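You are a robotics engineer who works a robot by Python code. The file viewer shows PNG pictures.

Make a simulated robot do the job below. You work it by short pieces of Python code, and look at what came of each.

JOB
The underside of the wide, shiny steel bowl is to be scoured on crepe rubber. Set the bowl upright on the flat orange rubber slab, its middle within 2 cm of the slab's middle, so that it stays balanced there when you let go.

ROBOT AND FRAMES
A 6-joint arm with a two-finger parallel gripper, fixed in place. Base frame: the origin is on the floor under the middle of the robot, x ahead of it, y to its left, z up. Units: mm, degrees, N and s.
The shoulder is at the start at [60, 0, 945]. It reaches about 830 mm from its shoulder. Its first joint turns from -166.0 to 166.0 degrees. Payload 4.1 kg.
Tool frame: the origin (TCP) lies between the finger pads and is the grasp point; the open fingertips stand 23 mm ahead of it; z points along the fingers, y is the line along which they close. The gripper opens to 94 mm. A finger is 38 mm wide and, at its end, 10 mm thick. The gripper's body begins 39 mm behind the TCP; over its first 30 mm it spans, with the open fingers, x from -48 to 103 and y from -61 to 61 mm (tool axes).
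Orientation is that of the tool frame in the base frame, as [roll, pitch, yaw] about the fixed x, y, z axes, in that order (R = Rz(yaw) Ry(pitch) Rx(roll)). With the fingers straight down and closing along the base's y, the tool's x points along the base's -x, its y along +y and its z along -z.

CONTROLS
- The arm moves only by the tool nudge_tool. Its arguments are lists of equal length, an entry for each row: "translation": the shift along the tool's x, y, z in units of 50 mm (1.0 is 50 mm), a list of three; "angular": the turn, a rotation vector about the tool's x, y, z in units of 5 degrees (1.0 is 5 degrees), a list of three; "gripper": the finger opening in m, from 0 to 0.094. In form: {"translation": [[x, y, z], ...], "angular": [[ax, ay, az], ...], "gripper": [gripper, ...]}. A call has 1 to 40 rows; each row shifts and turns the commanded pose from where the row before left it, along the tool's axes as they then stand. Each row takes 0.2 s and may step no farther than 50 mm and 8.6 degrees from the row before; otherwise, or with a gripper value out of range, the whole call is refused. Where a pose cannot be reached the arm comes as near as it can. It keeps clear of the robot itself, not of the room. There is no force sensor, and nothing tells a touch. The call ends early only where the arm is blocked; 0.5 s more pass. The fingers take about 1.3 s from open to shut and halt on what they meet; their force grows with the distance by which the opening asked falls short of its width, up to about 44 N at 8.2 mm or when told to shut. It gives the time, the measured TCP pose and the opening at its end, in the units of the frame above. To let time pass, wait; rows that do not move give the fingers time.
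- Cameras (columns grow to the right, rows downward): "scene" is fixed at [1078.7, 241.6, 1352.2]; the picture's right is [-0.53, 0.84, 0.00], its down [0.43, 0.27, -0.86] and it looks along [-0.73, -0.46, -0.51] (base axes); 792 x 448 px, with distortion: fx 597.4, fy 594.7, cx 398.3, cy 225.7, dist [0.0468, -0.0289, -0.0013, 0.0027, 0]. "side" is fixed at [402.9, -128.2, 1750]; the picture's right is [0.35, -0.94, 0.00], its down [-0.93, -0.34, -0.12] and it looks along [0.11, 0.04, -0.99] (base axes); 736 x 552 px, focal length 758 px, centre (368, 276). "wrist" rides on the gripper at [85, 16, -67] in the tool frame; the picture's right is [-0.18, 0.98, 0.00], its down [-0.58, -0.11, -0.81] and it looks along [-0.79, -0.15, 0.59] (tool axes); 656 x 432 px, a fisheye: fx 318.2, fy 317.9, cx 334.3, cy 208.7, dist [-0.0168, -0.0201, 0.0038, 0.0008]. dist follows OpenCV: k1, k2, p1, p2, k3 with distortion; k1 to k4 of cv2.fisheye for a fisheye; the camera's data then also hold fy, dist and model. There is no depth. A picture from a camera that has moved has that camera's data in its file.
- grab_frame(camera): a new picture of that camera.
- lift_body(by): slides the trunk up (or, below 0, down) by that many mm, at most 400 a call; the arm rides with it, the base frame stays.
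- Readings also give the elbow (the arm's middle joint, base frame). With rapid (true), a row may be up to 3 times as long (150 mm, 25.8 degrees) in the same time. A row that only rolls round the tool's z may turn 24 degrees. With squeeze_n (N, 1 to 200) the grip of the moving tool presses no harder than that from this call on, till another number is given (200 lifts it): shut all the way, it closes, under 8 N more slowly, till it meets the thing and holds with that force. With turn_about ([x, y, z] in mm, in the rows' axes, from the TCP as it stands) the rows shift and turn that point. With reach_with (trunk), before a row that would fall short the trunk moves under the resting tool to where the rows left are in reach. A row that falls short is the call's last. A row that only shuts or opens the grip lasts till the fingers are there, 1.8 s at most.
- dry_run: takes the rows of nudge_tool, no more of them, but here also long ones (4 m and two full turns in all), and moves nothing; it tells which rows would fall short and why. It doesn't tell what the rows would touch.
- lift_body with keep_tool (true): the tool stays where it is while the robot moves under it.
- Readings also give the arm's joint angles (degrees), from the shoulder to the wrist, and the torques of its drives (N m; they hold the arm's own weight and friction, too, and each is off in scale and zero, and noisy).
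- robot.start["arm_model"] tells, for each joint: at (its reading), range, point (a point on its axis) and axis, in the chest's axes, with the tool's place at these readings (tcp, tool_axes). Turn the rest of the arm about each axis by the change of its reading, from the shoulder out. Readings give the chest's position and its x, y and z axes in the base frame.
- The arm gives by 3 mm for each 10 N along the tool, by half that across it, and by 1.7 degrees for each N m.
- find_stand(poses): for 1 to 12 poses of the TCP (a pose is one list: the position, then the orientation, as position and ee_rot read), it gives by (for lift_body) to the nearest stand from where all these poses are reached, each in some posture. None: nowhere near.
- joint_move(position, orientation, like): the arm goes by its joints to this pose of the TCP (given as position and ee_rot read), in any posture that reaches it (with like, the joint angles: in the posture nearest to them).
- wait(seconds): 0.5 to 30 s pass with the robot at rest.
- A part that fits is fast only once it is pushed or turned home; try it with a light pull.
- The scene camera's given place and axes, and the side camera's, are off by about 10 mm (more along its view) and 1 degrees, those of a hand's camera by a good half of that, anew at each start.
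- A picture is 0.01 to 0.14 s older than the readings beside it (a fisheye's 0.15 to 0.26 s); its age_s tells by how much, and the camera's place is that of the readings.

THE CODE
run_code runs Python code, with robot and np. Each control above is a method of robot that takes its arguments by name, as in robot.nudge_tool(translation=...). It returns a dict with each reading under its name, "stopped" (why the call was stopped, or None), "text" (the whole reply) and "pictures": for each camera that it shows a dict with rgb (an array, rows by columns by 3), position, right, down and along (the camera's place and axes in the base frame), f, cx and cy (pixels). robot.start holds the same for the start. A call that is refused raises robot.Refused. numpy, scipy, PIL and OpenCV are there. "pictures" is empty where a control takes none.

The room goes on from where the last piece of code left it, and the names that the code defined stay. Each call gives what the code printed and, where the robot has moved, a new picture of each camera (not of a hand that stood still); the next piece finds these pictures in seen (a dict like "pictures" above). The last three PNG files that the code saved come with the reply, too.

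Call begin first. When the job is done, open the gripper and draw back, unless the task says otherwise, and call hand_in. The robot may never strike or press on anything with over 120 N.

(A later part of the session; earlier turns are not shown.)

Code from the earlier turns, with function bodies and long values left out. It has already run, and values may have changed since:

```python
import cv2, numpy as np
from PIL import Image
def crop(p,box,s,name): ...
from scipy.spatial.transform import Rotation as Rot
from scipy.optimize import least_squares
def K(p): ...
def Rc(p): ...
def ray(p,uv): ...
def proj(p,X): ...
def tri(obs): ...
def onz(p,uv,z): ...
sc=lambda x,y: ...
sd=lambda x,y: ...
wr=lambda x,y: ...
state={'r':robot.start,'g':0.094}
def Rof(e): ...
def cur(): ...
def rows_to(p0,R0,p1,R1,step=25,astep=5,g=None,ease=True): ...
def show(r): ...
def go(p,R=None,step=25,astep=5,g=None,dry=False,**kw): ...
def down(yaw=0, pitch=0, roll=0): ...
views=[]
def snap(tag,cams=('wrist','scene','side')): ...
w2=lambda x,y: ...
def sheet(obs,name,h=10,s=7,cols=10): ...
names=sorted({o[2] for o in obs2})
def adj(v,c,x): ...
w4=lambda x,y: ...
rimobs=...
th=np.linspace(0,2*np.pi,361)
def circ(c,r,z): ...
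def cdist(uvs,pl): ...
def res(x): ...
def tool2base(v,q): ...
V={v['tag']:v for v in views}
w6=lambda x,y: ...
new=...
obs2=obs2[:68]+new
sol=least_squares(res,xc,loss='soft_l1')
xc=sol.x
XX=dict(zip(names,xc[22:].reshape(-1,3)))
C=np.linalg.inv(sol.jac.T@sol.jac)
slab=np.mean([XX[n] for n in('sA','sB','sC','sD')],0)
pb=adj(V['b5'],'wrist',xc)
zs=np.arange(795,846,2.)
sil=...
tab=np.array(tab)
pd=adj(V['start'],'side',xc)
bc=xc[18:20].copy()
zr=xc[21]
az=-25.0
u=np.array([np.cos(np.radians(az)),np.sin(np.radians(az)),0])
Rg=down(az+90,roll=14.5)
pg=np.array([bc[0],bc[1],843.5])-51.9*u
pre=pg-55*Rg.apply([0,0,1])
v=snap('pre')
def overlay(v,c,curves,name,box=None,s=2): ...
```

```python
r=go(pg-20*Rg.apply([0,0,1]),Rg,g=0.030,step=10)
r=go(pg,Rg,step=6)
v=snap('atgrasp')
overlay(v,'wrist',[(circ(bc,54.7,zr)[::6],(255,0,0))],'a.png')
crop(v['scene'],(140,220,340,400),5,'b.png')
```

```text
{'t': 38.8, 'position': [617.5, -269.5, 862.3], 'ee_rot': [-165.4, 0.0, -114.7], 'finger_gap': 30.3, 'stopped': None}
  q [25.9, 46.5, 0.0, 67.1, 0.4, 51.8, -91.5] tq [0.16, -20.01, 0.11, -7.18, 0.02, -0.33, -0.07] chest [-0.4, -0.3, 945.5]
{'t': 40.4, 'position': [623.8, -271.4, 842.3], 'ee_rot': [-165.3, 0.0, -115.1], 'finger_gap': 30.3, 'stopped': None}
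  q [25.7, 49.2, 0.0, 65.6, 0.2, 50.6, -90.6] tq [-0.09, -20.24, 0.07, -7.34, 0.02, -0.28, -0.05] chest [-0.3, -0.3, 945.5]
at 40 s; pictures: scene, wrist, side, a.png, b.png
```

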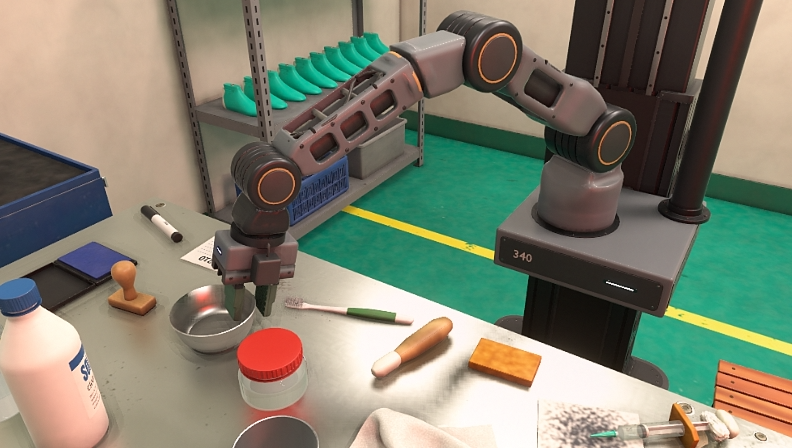

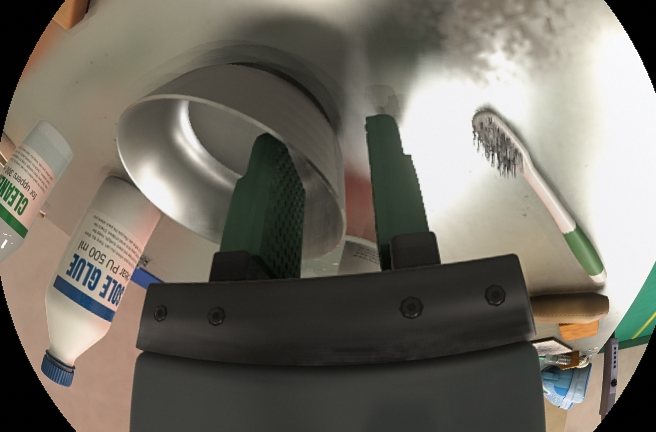

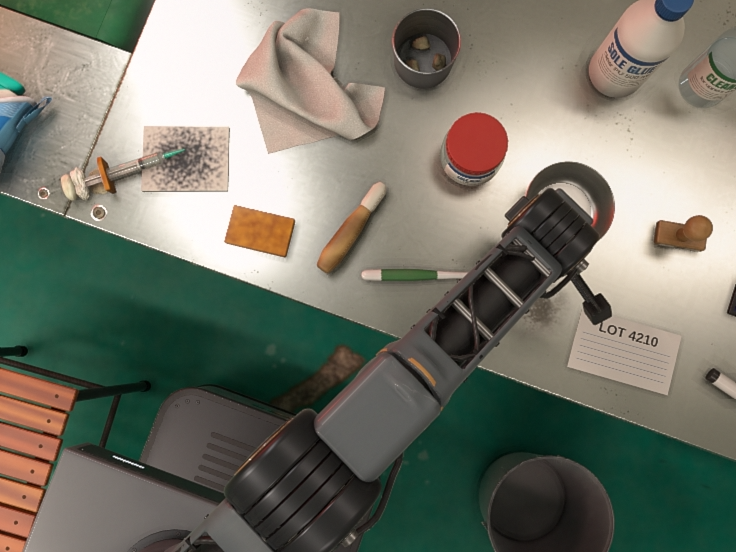

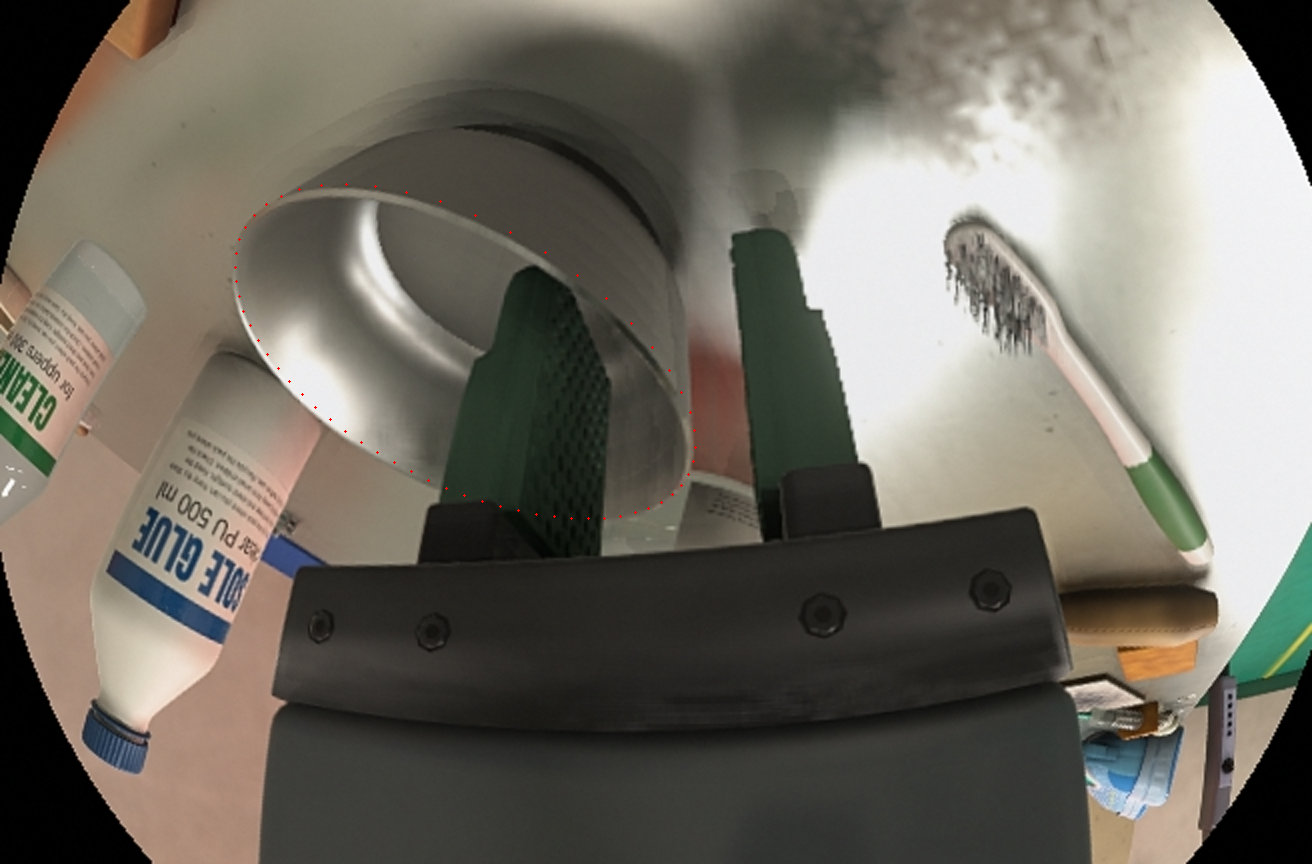

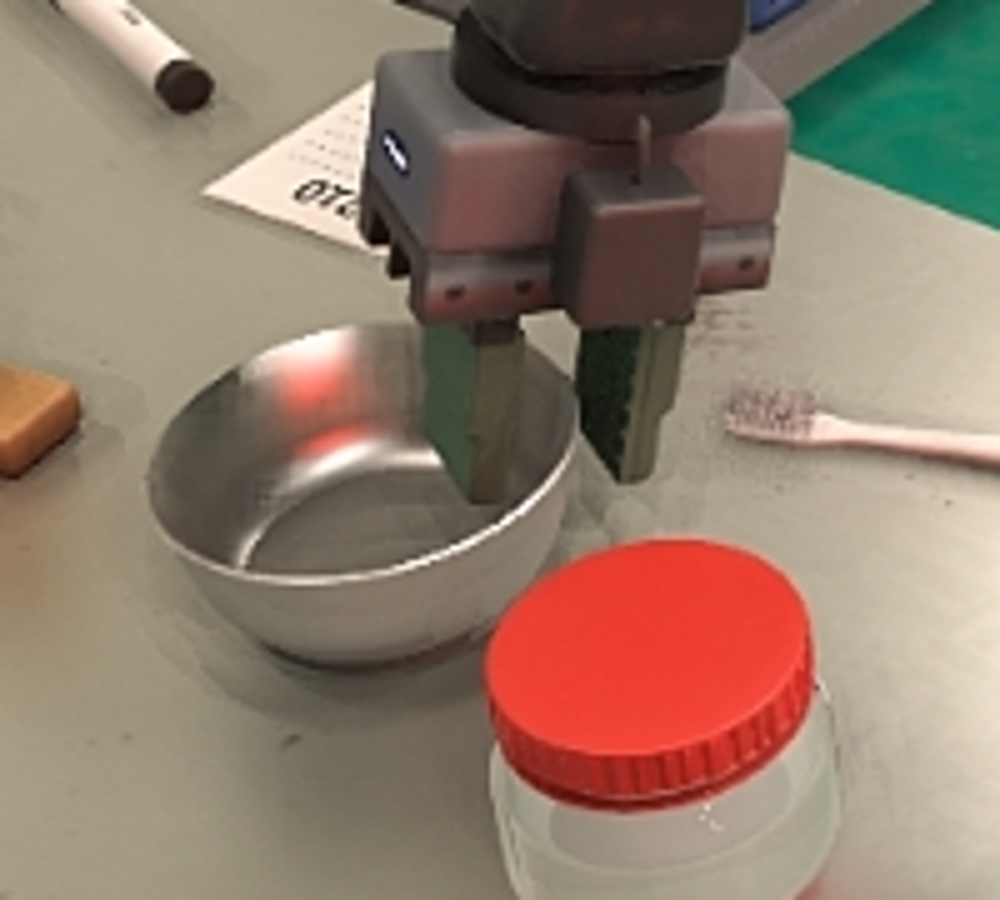

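```python
def grip(gs,**kw):
    r=robot.nudge_tool(translation=[[0,0,0]]*len(gs),angular=[[0,0,0]]*len(gs),gripper=list(gs),**kw)
    state['r']=r; state['g']=gs[-1]; show(r); return r
r=grip([0.02,0.012])
r=grip([0.0,0.0,0.0],squeeze_n=30)
r=robot.wait(seconds=0.8); state['r']=r; show(r)
v=snap('closed')
overlay(v,'wrist',[(circ(bc,54.7,zr)[::6],(255,0,0))],'a.png')
crop(v['scene'],(140,220,340,400),5,'b.png')
```

```text
{'t': 41.3, 'position': [623.8, -271.4, 842.3], 'ee_rot': [-165.3, 0.0, -115.1], 'finger_gap': 12.3, 'stopped': None}
  q [25.7, 49.2, 0.0, 65.6, 0.2, 50.6, -90.6] tq [0.05, -19.82, 0.18, -7.53, 0.02, -0.24, -0.08] chest [-0.4, -0.3, 945.5]
{'t': 42.5, 'position': [624.6, -270.9, 843.9], 'ee_rot': [-165.3, -0.2, -115.1], 'finger_gap': 6.6, 'stopped': None}
  q [25.6, 49.3, 0.0, 65.3, -0.1, 50.9, -90.6] tq [0.18, -18.81, 0.02, -6.28, 0.03, -0.1, -0.06] chest [-0.6, -0.2, 945.6]
{'t': 43.3, 'position': [624.6, -270.9, 843.8], 'ee_rot': [-165.3, -0.2, -115.1], 'finger_gap': 6.6, 'stopped': None}
  q [25.6, 49.3, 0.0, 65.3, -0.1, 50.8, -90.6] tq [0.22, -18.44, 0.13, -6.45, -0.01, 0.01, -0.06] chest [-0.6, -0.2, 945.5]
at 43 s; pictures: scene, wrist, side, a.png, b.png
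```

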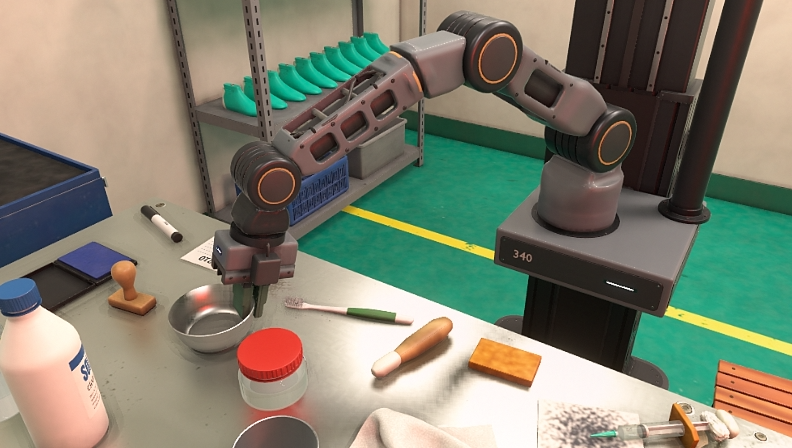

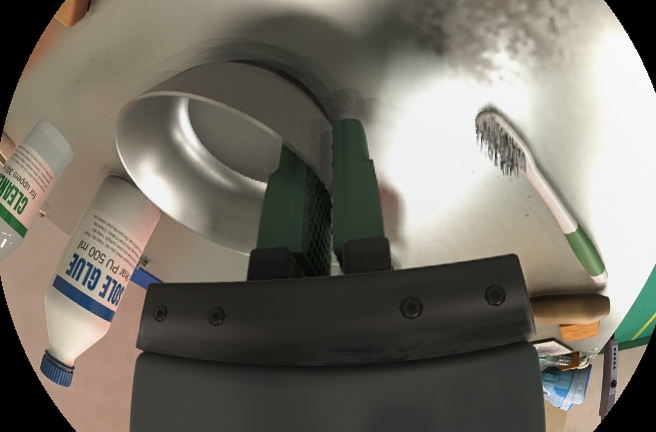

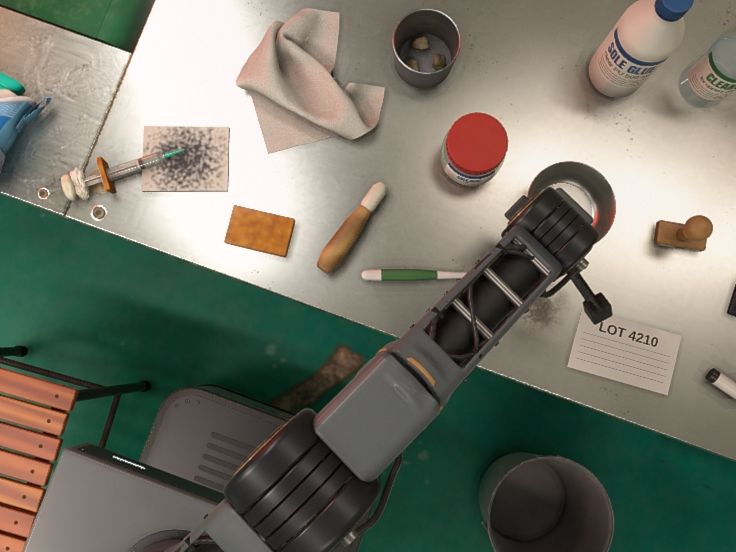

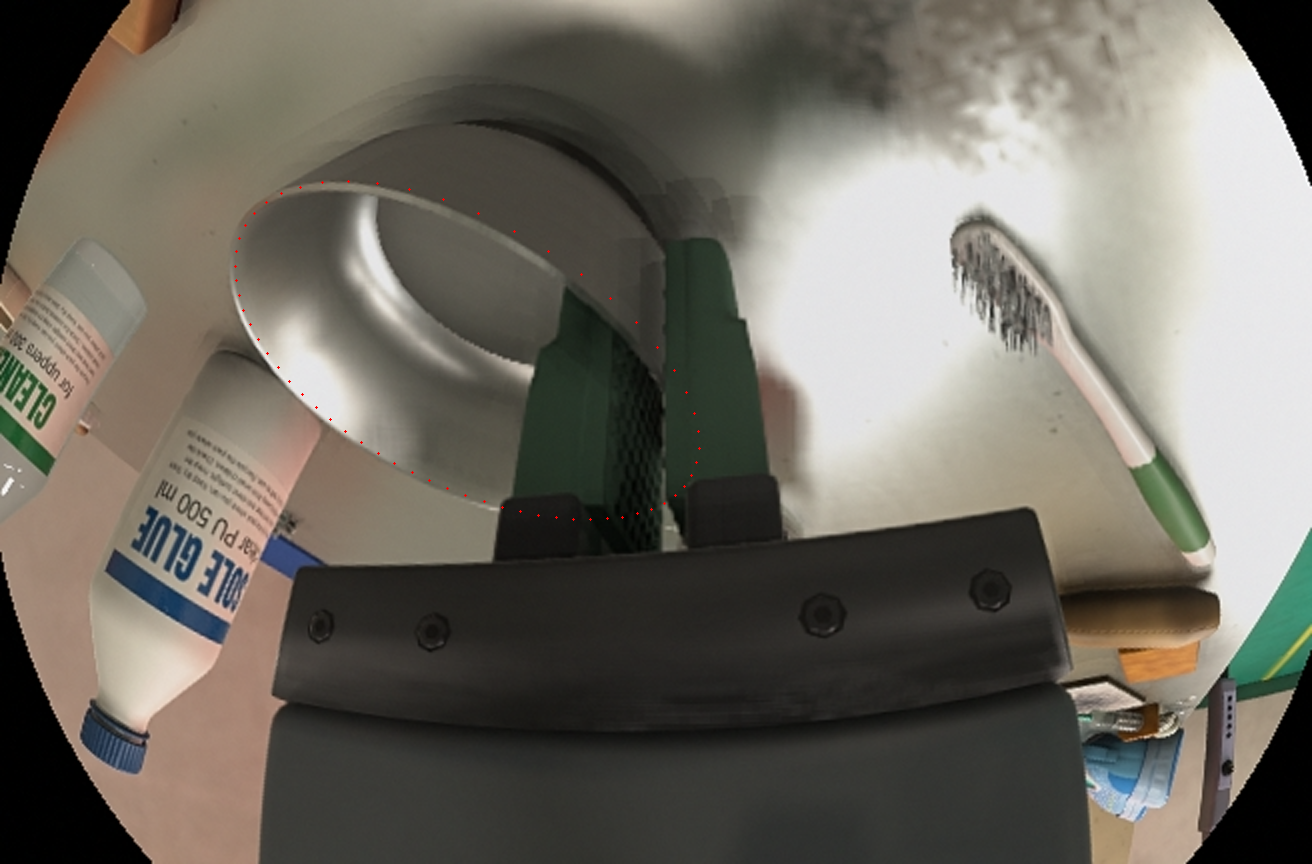

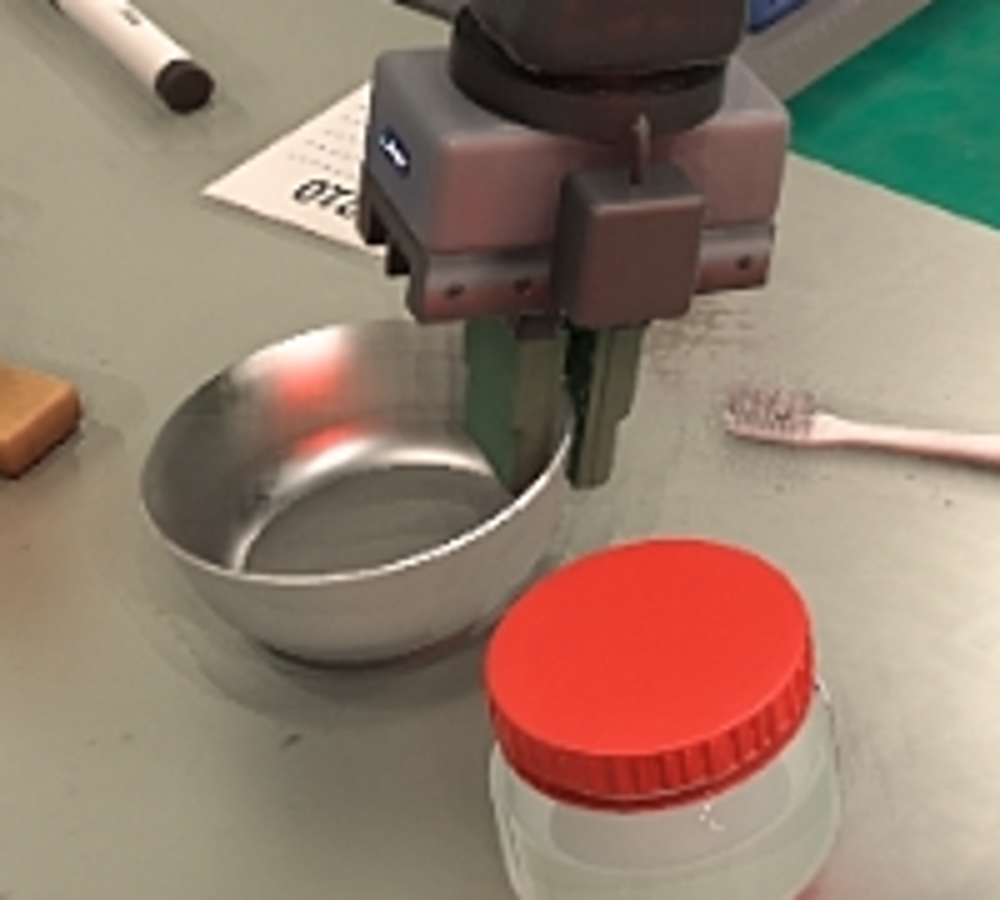

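```python
p0,R0=cur()
r=go(p0+[0,0,20],R0,step=6)
r=go(p0+[-8,4,85],R0,step=14)
v=snap('lift')
crop(v['wrist'],(90,30,410,290),4,'a.png')
crop(v['scene'],(130,180,330,360),5,'b.png')
```

```text
{'t': 44.8, 'position': [624.4, -271.0, 861.9], 'ee_rot': [-165.9, -0.2, -115.1], 'finger_gap': 6.6, 'stopped': None}
  q [25.6, 48.2, 0.0, 64.0, -0.1, 53.7, -90.5] tq [0.13, -20.76, 0.0, -8.0, 0.02, -0.24, -0.08] chest [-0.3, -0.3, 945.5]
{'t': 46.8, 'position': [615.9, -265.3, 928.4], 'ee_rot': [-165.3, 0.0, -115.0], 'finger_gap': 6.6, 'stopped': None}
  q [25.6, 42.2, 0.0, 62.8, 0.1, 60.3, -90.6] tq [0.06, -19.62, 0.12, -7.82, 0.04, -0.32, -0.11] chest [-0.4, -0.3, 945.5]
at 47 s; pictures: scene, wrist, side, a.png, b.png
```

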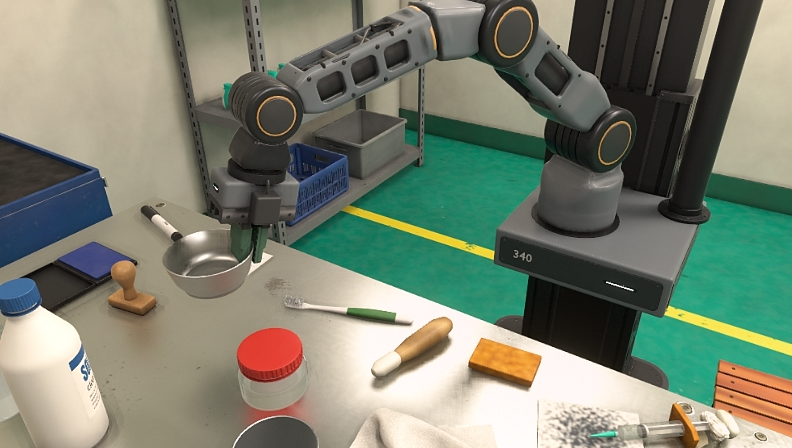

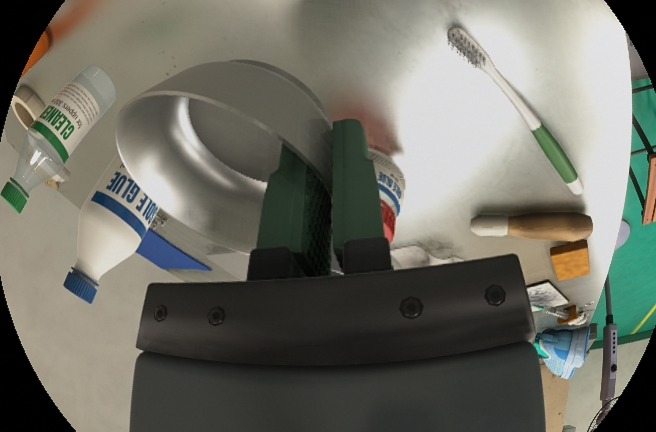

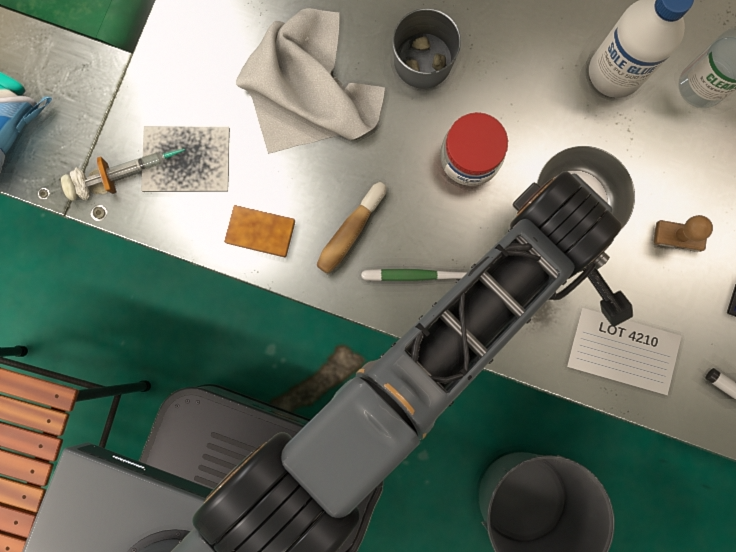

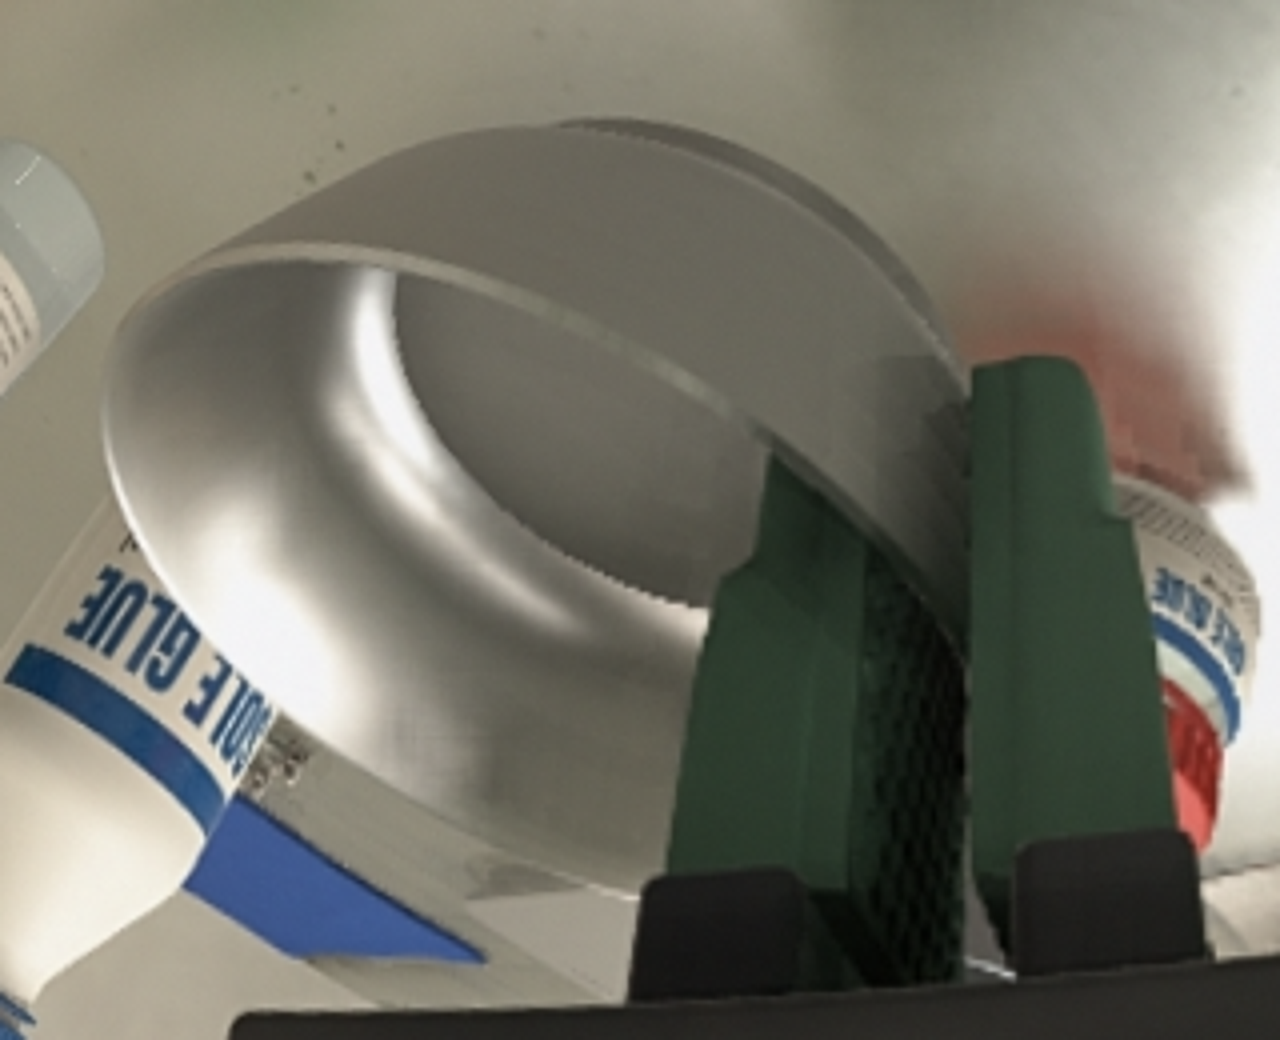

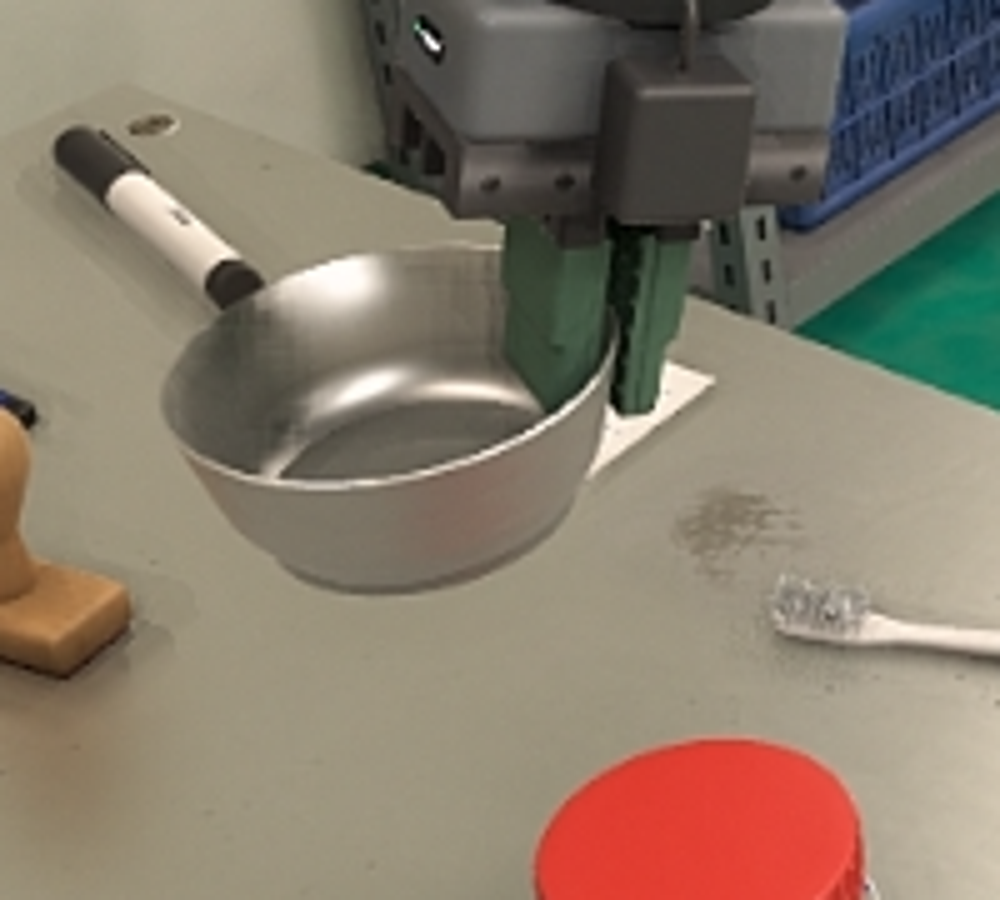

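```python
V={v['tag']:v for v in views}
v=V['lift']
wl=lambda x,y:(90+x/4-.375,30+y/4-.375); sl=lambda x,y:(130+x/5-.4,180+y/5-.4)
ro={'wrist':[wl(*a) for a in[(101,410),(130,308),(200,260),(300,243),(420,258),(570,312),(690,375),(780,445),(125,520),(190,628),(275,715),(400,803),(500,856),(630,901)]],
'scene':[sl(*a) for a in[(161,403),(200,333),(300,268),(440,243),(250,480),(350,483),(470,457),(570,402),(608,352)]],
'side':[(582,146),(634.6,198),(620,162),(545,163),(622,230)]}
def circ3(c,n,r):
    n=n/np.linalg.norm(n); a=np.cross(n,[1,0,0]); a/=np.linalg.norm(a); b=np.cross(n,a)
    return c+r*(np.outer(np.cos(th),a)+np.outer(np.sin(th),b))
def fitrim(v,ro,c0,w={'wrist':1,'scene':1,'side':1.5}):
    def f(x):
        cu=circ3(x[:3],np.array([x[3],x[4],1]),54.7)
        return np.concatenate([cdist(np.array(u_),proj(adj(v,c,xc),cu))/w[c] for c,u_ in ro.items()])
    s=least_squares(f,np.r_[c0,0,0],loss='soft_l1'); n=np.array([*s.x[3:],1]); n/=np.linalg.norm(n)
    print('centre',s.x[:3].round(1),'normal',n.round(3),'tilt',np.degrees(np.arccos(n[2])).round(1),'rms',np.sqrt(np.mean(s.fun**2)).round(2))
    return s.x[:3],n
c0=v['pos']+54*u
cA,nA=fitrim(v,ro,c0)
cW,nW=fitrim(v,{'wrist':ro['wrist']},c0)
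for c_,n_ in((cA,nA),(cW,nW)): print('tool frame',v['R'].inv().apply(c_-v['pos']).round(1),v['R'].inv().apply(n_).round(3))
# same fit on the bowl as it stood on the bench (should be level): shows bias of the wrist-only fit
ro0={'wrist':[w2(*a) for a in[(232,275),(250,217),(300,193),(350,187),(420,198),(500,231),(560,272),(620,322),(680,400),(692,455),(670,500),(620,518),(420,478),(320,420),(255,345)]]}
c1,n1=fitrim(V['atgrasp'],ro0,np.array([*bc,zr]))
overlay(v,'wrist',[(circ3(cA,nA,54.7)[::4],(255,0,0)),(circ3(cA-nA*43.5,nA,37.5)[::4],(0,0,255))],'a.png',box=(90,30,410,290),s=4)
overlay(v,'scene',[(circ3(cA,nA,54.7)[::6],(255,0,0)),(circ3(cA-nA*43.5,nA,37.5)[::6],(0,0,255))],'b.png',box=(140,200,290,320),s=7)
```

```text
centre [ 663.  -289.4  932.9] normal [ 0.001 -0.024  1.   ] tilt 1.4 rms 0.72
centre [ 665.4 -289.4  931.6] normal [-0.012 -0.027  1.   ] tilt 1.7 rms 0.36
tool frame [  2.  -52.2   9.1] [ 0.021 -0.265 -0.964]
tool frame [  0.9 -54.   10.9] [ 0.029 -0.254 -0.967]
centre [ 670.1 -292.7  846. ] normal [-0.001 -0.003  1.   ] tilt 0.2 rms 0.79
at 47 s; pictures: a.png, b.png
```

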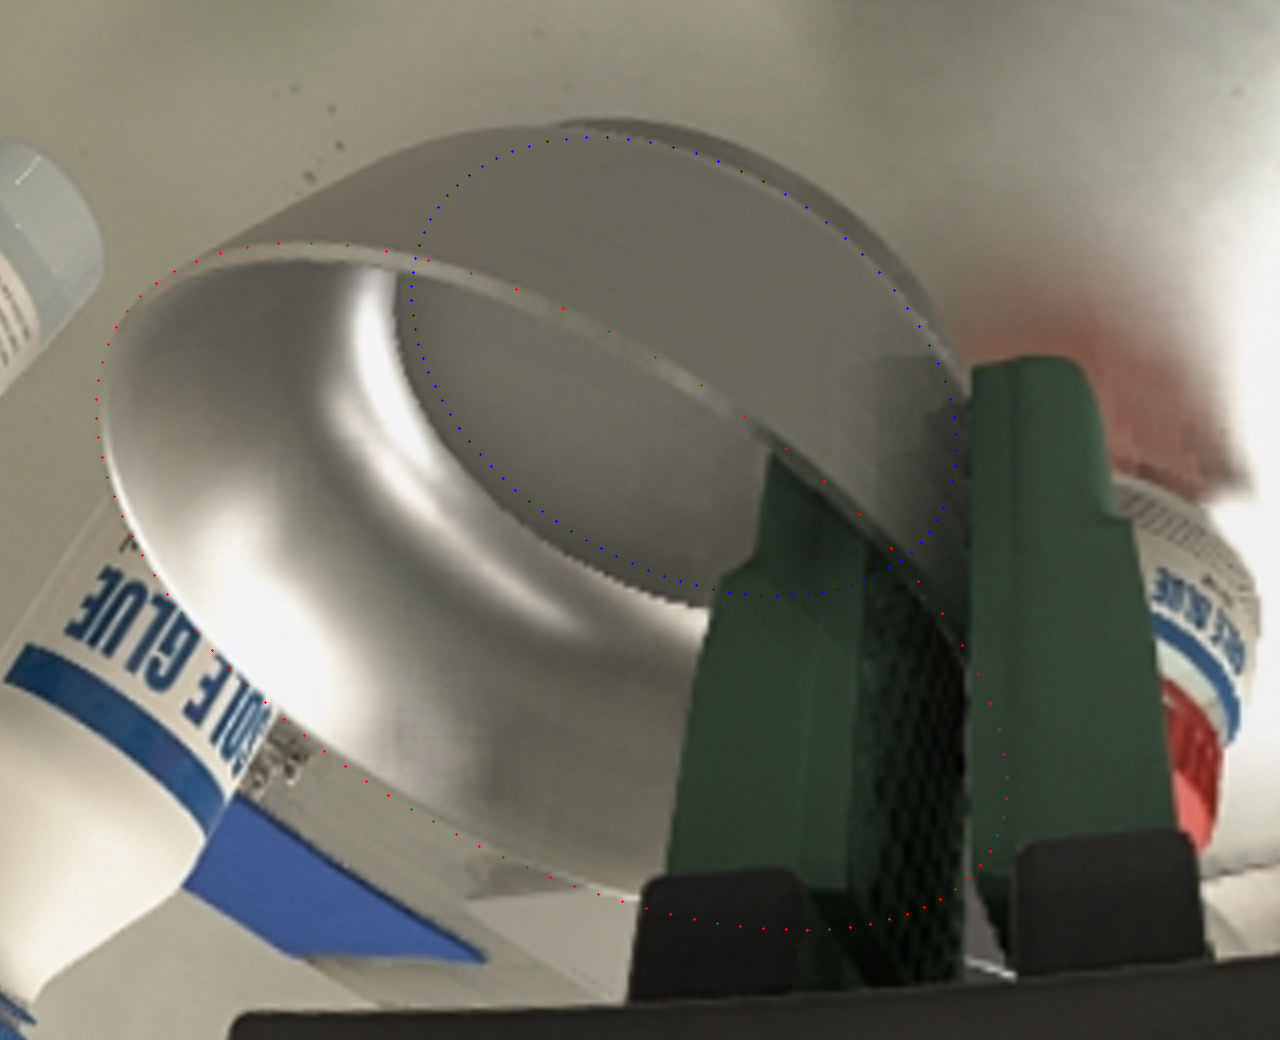

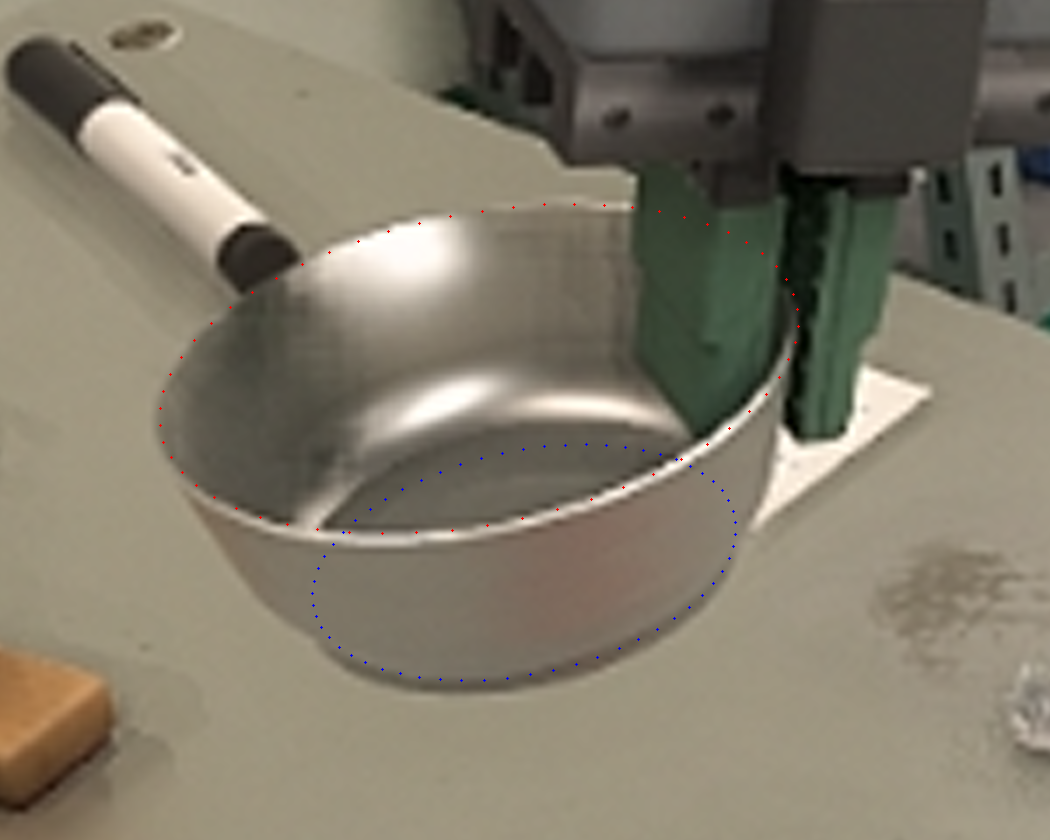

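```python
ct=np.array([1.2,-53.5,10.3]); nt=np.array([0.025,-0.258,-0.966]); nt/=np.linalg.norm(nt)
def Rlevel(az):
    R=down(az+90,roll=14.5); n=R.apply(nt); ax=np.cross(n,[0,0,1])
    return Rot.from_rotvec(ax/np.linalg.norm(ax)*np.arccos(n[2]))*R
def tcp_for(c,R): return np.array(c,float)-R.apply(ct)
R1=Rlevel(-18); Rp=Rlevel(6.6)
p1=tcp_for([575,-200,935],R1); p2=tcp_for([slab[0],slab[1],935],Rp); p3=tcp_for([slab[0],slab[1],900],Rp)
print(p1,p2,p3)
r=go(p1,R1,step=18,astep=3)
r=go(p2,Rp,step=20,astep=3)
r=go(p3,Rp,step=10)
v=snap('over')
slabq=np.array([XX[n] for n in('sA','sB','sC','sD','sA')])
slabl=np.vstack([np.linspace(a,b,15) for a,b in zip(slabq[:-1],slabq[1:])])
def bowlcurves(v):
    c=v['pos']+v['R'].apply(ct); n=v['R'].apply(nt)
    print('rim centre',c.round(1),'normal',n.round(3),'foot z',(c-45*n)[2].round(1))
    return [(circ3(c,n,54.7)[::6],(255,0,0)),(circ3(c-45*n,n,39)[::6],(0,0,255)),(slabl,(0,255,0))]
cu=bowlcurves(v)
overlay(v,'wrist',cu,'a.png'); overlay(v,'scene',cu,'b.png',box=(420,240,600,400),s=6)
```

```text
[ 523.65657778 -182.15178012  931.11746968] [462.29693945  53.02442116 931.11746968] [462.29693945  53.02442116 896.11746968]
{'t': 49.0, 'position': [524.6, -182.1, 931.2], 'ee_rot': [-165.1, -1.7, -108.2], 'finger_gap': 6.6, 'stopped': None}
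  q [21.2, 19.5, 0.0, 98.4, -1.2, 47.0, -92.5] tq [-0.03, -14.25, 0.13, -7.95, 0.0, -0.24, -0.06] chest [-0.4, -0.3, 945.5]
{'t': 52.6, 'position': [460.7, 52.8, 930.1], 'ee_rot': [-164.9, -1.8, -83.1], 'finger_gap': 6.6, 'stopped': None}
  q [-8.4, 3.6, 0.0, 119.5, -3.0, 41.9, -86.7] tq [0.07, -10.03, 0.01, -7.2, 0.05, -0.38, -0.1] chest [-0.4, -0.2, 945.5]
{'t': 54.4, 'position': [461.3, 51.4, 897.2], 'ee_rot': [-165.2, -1.2, -83.6], 'finger_gap': 6.6, 'stopped': None}
  q [-8.1, 7.2, 0.0, 121.6, -2.7, 36.4, -86.4] tq [0.64, -10.99, 0.16, -6.83, 0.05, -0.31, -0.12] chest [-0.4, -0.2, 945.5]
rim centre [515.4  56.3 900.9] normal [ 0.003 -0.004  1.   ] foot z 855.9
at 54 s; pictures: scene, wrist, side, a.png, b.png
```

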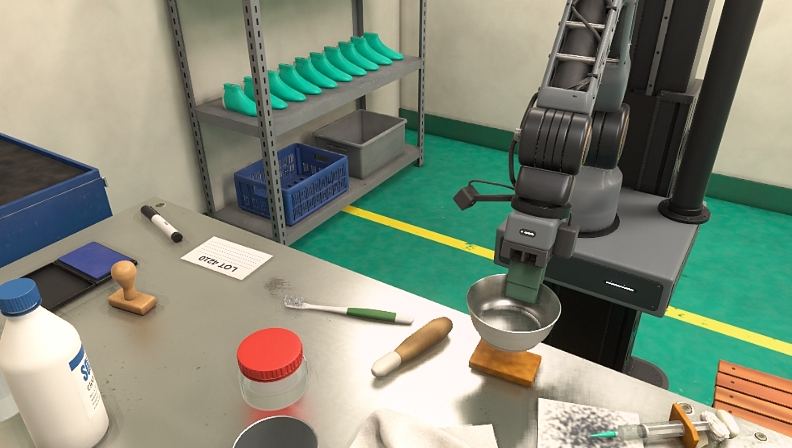

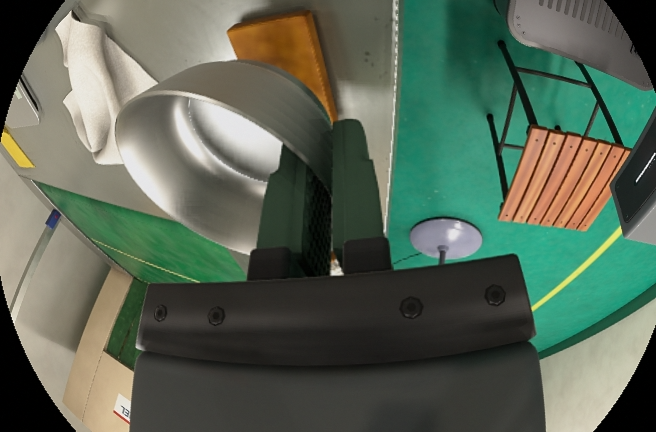

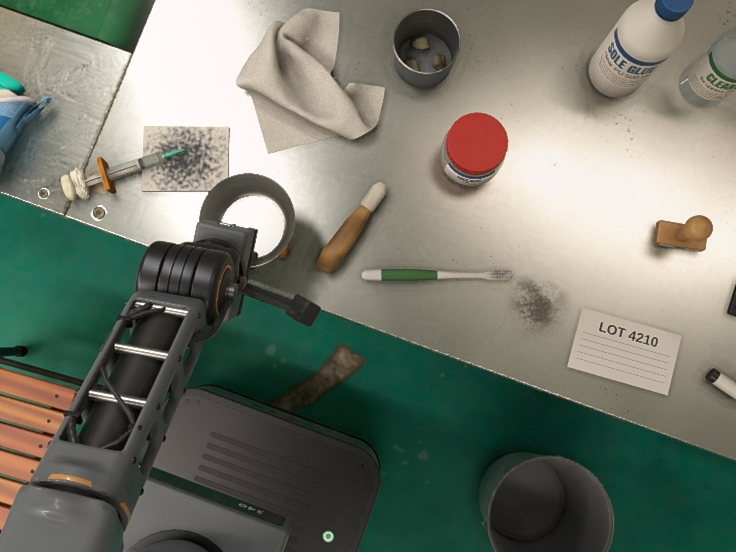

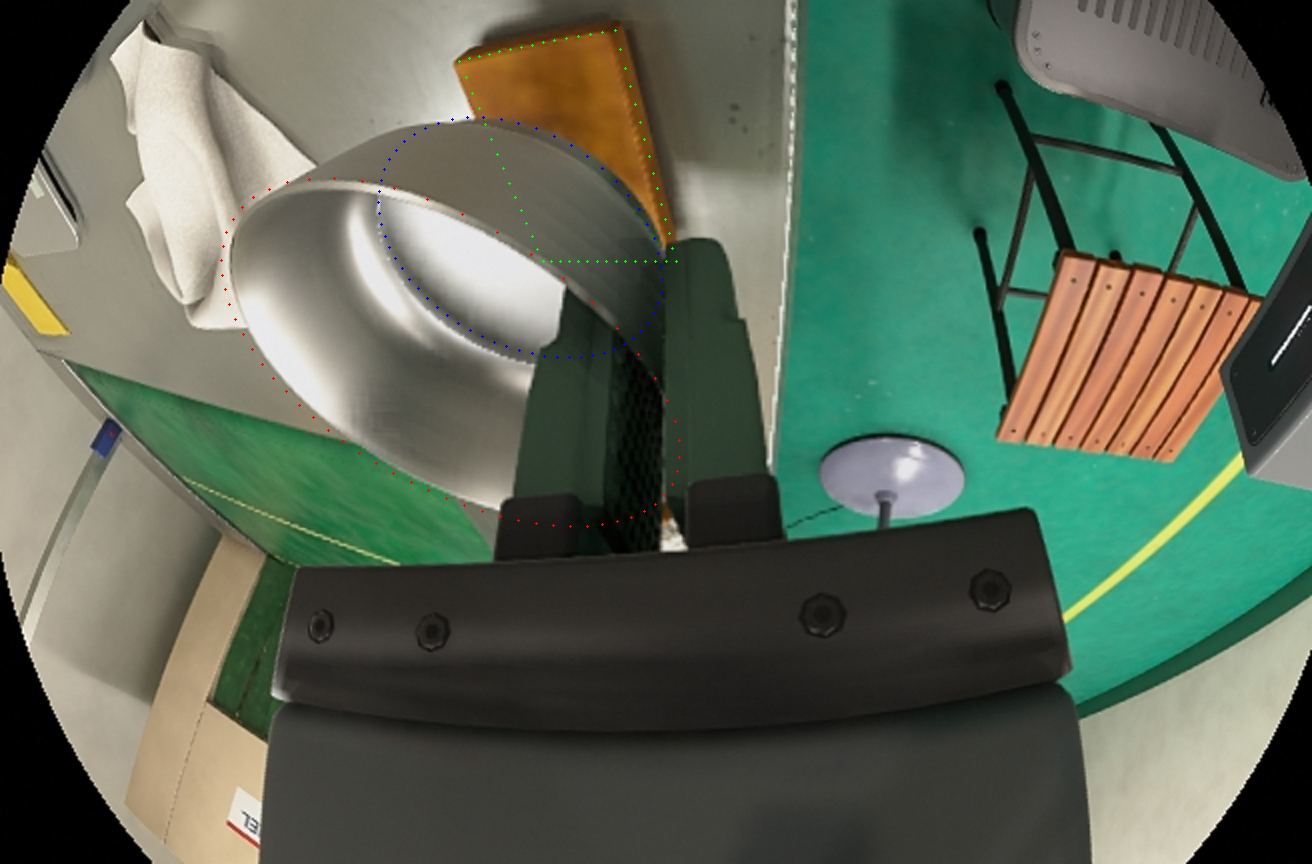

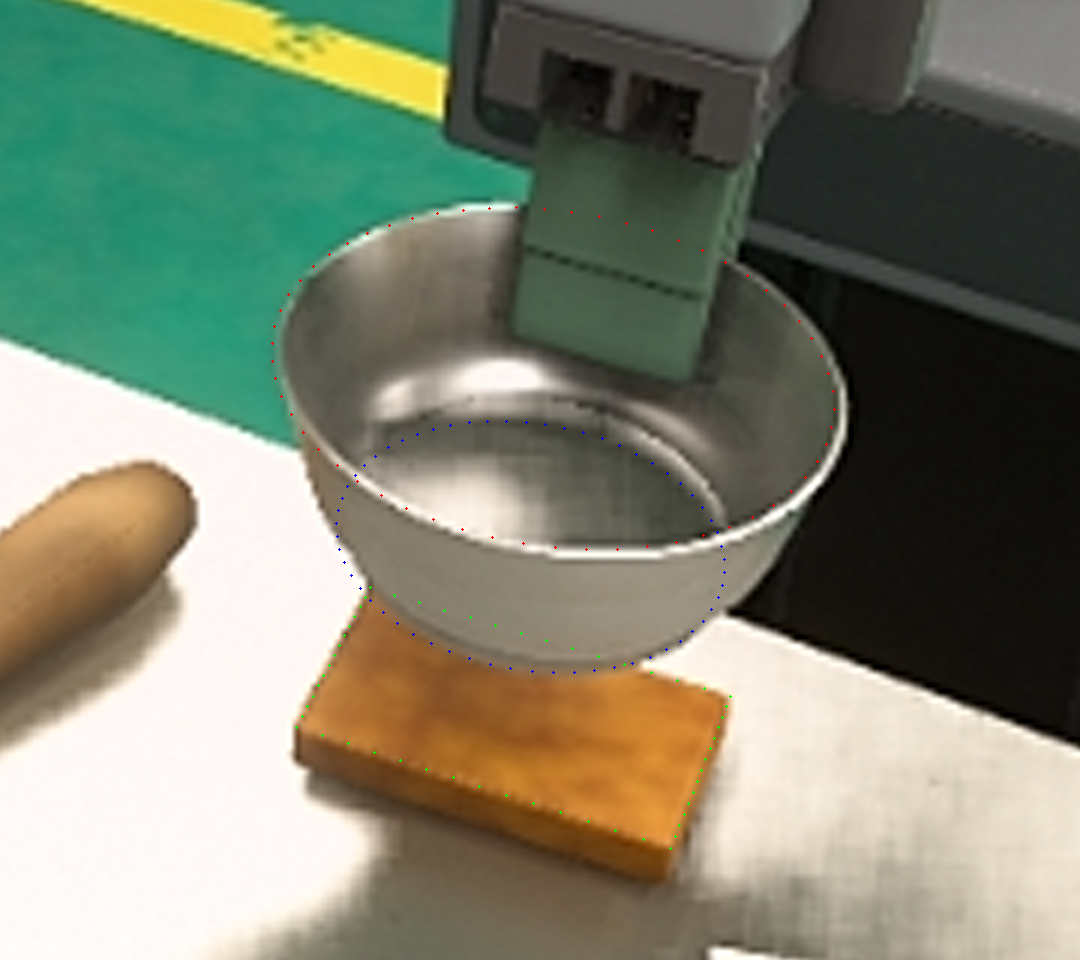

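```python
def shift(d,n=1):
    R=cur()[1]; t=(R.inv().apply(np.array(d,float))/50/n).tolist()
    r=robot.nudge_tool(translation=[t]*n,angular=[[0,0,0]]*n,gripper=[state['g']]*n); state['r']=r; return r
def tqavg(k=4):
    T=[]
    for i in range(k):
        r=robot.wait(seconds=0.5); T.append(r['joint torques'])
    state['r']=r; return np.mean(T,0).round(2)
r=go(tcp_for([slab[0]+.5,slab[1],863],Rp),Rp,step=7)
v=snap('near'); cu=bowlcurves(v); print(tqavg())
for i in range(2):
    r=shift([0,0,-1.5]); print(r['position'],r['ee_rot'],tqavg(3))
v=snap('near2'); cu=bowlcurves(v)
overlay(v,'wrist',cu,'a.png',box=(90,30,410,290),s=4); overlay(v,'scene',cu,'b.png',box=(420,260,600,400),s=6)
```

```text
{'t': 56.6, 'position': [465.8, 54.7, 859.3], 'ee_rot': [-165.1, -1.2, -83.6], 'finger_gap': 6.6, 'stopped': None}
  q [-8.2, 12.0, 0.0, 123.2, -3.2, 30.0, -85.7] tq [-0.07, -10.99, 0.21, -6.24, -0.03, -0.37, -0.03] chest [-0.4, -0.2, 945.5]
rim centre [519.9  59.6 863.1] normal [ 0.001 -0.004  1.   ] foot z 818.1
[-2.00e-02 -1.15e+01  6.00e-02 -6.39e+00  1.00e-02 -3.10e-01 -8.00e-02]
[465.6, 52.0, 857.9] [-165.1, -1.2, -83.6] [ 7.000e-02 -1.138e+01  1.000e-01 -6.370e+00 -1.000e-02 -3.000e-01
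 -8.000e-02]
[463.4, 53.7, 856.8] [-165.2, -1.2, -83.6] [-5.000e-02 -1.156e+01  1.000e-01 -6.460e+00  1.000e-02 -3.000e-01
 -9.000e-02]
rim centre [517.5  58.7 860.4] normal [ 0.001 -0.004  1.   ] foot z 815.4
at 63 s; pictures: scene, wrist, side, a.png, b.png
```

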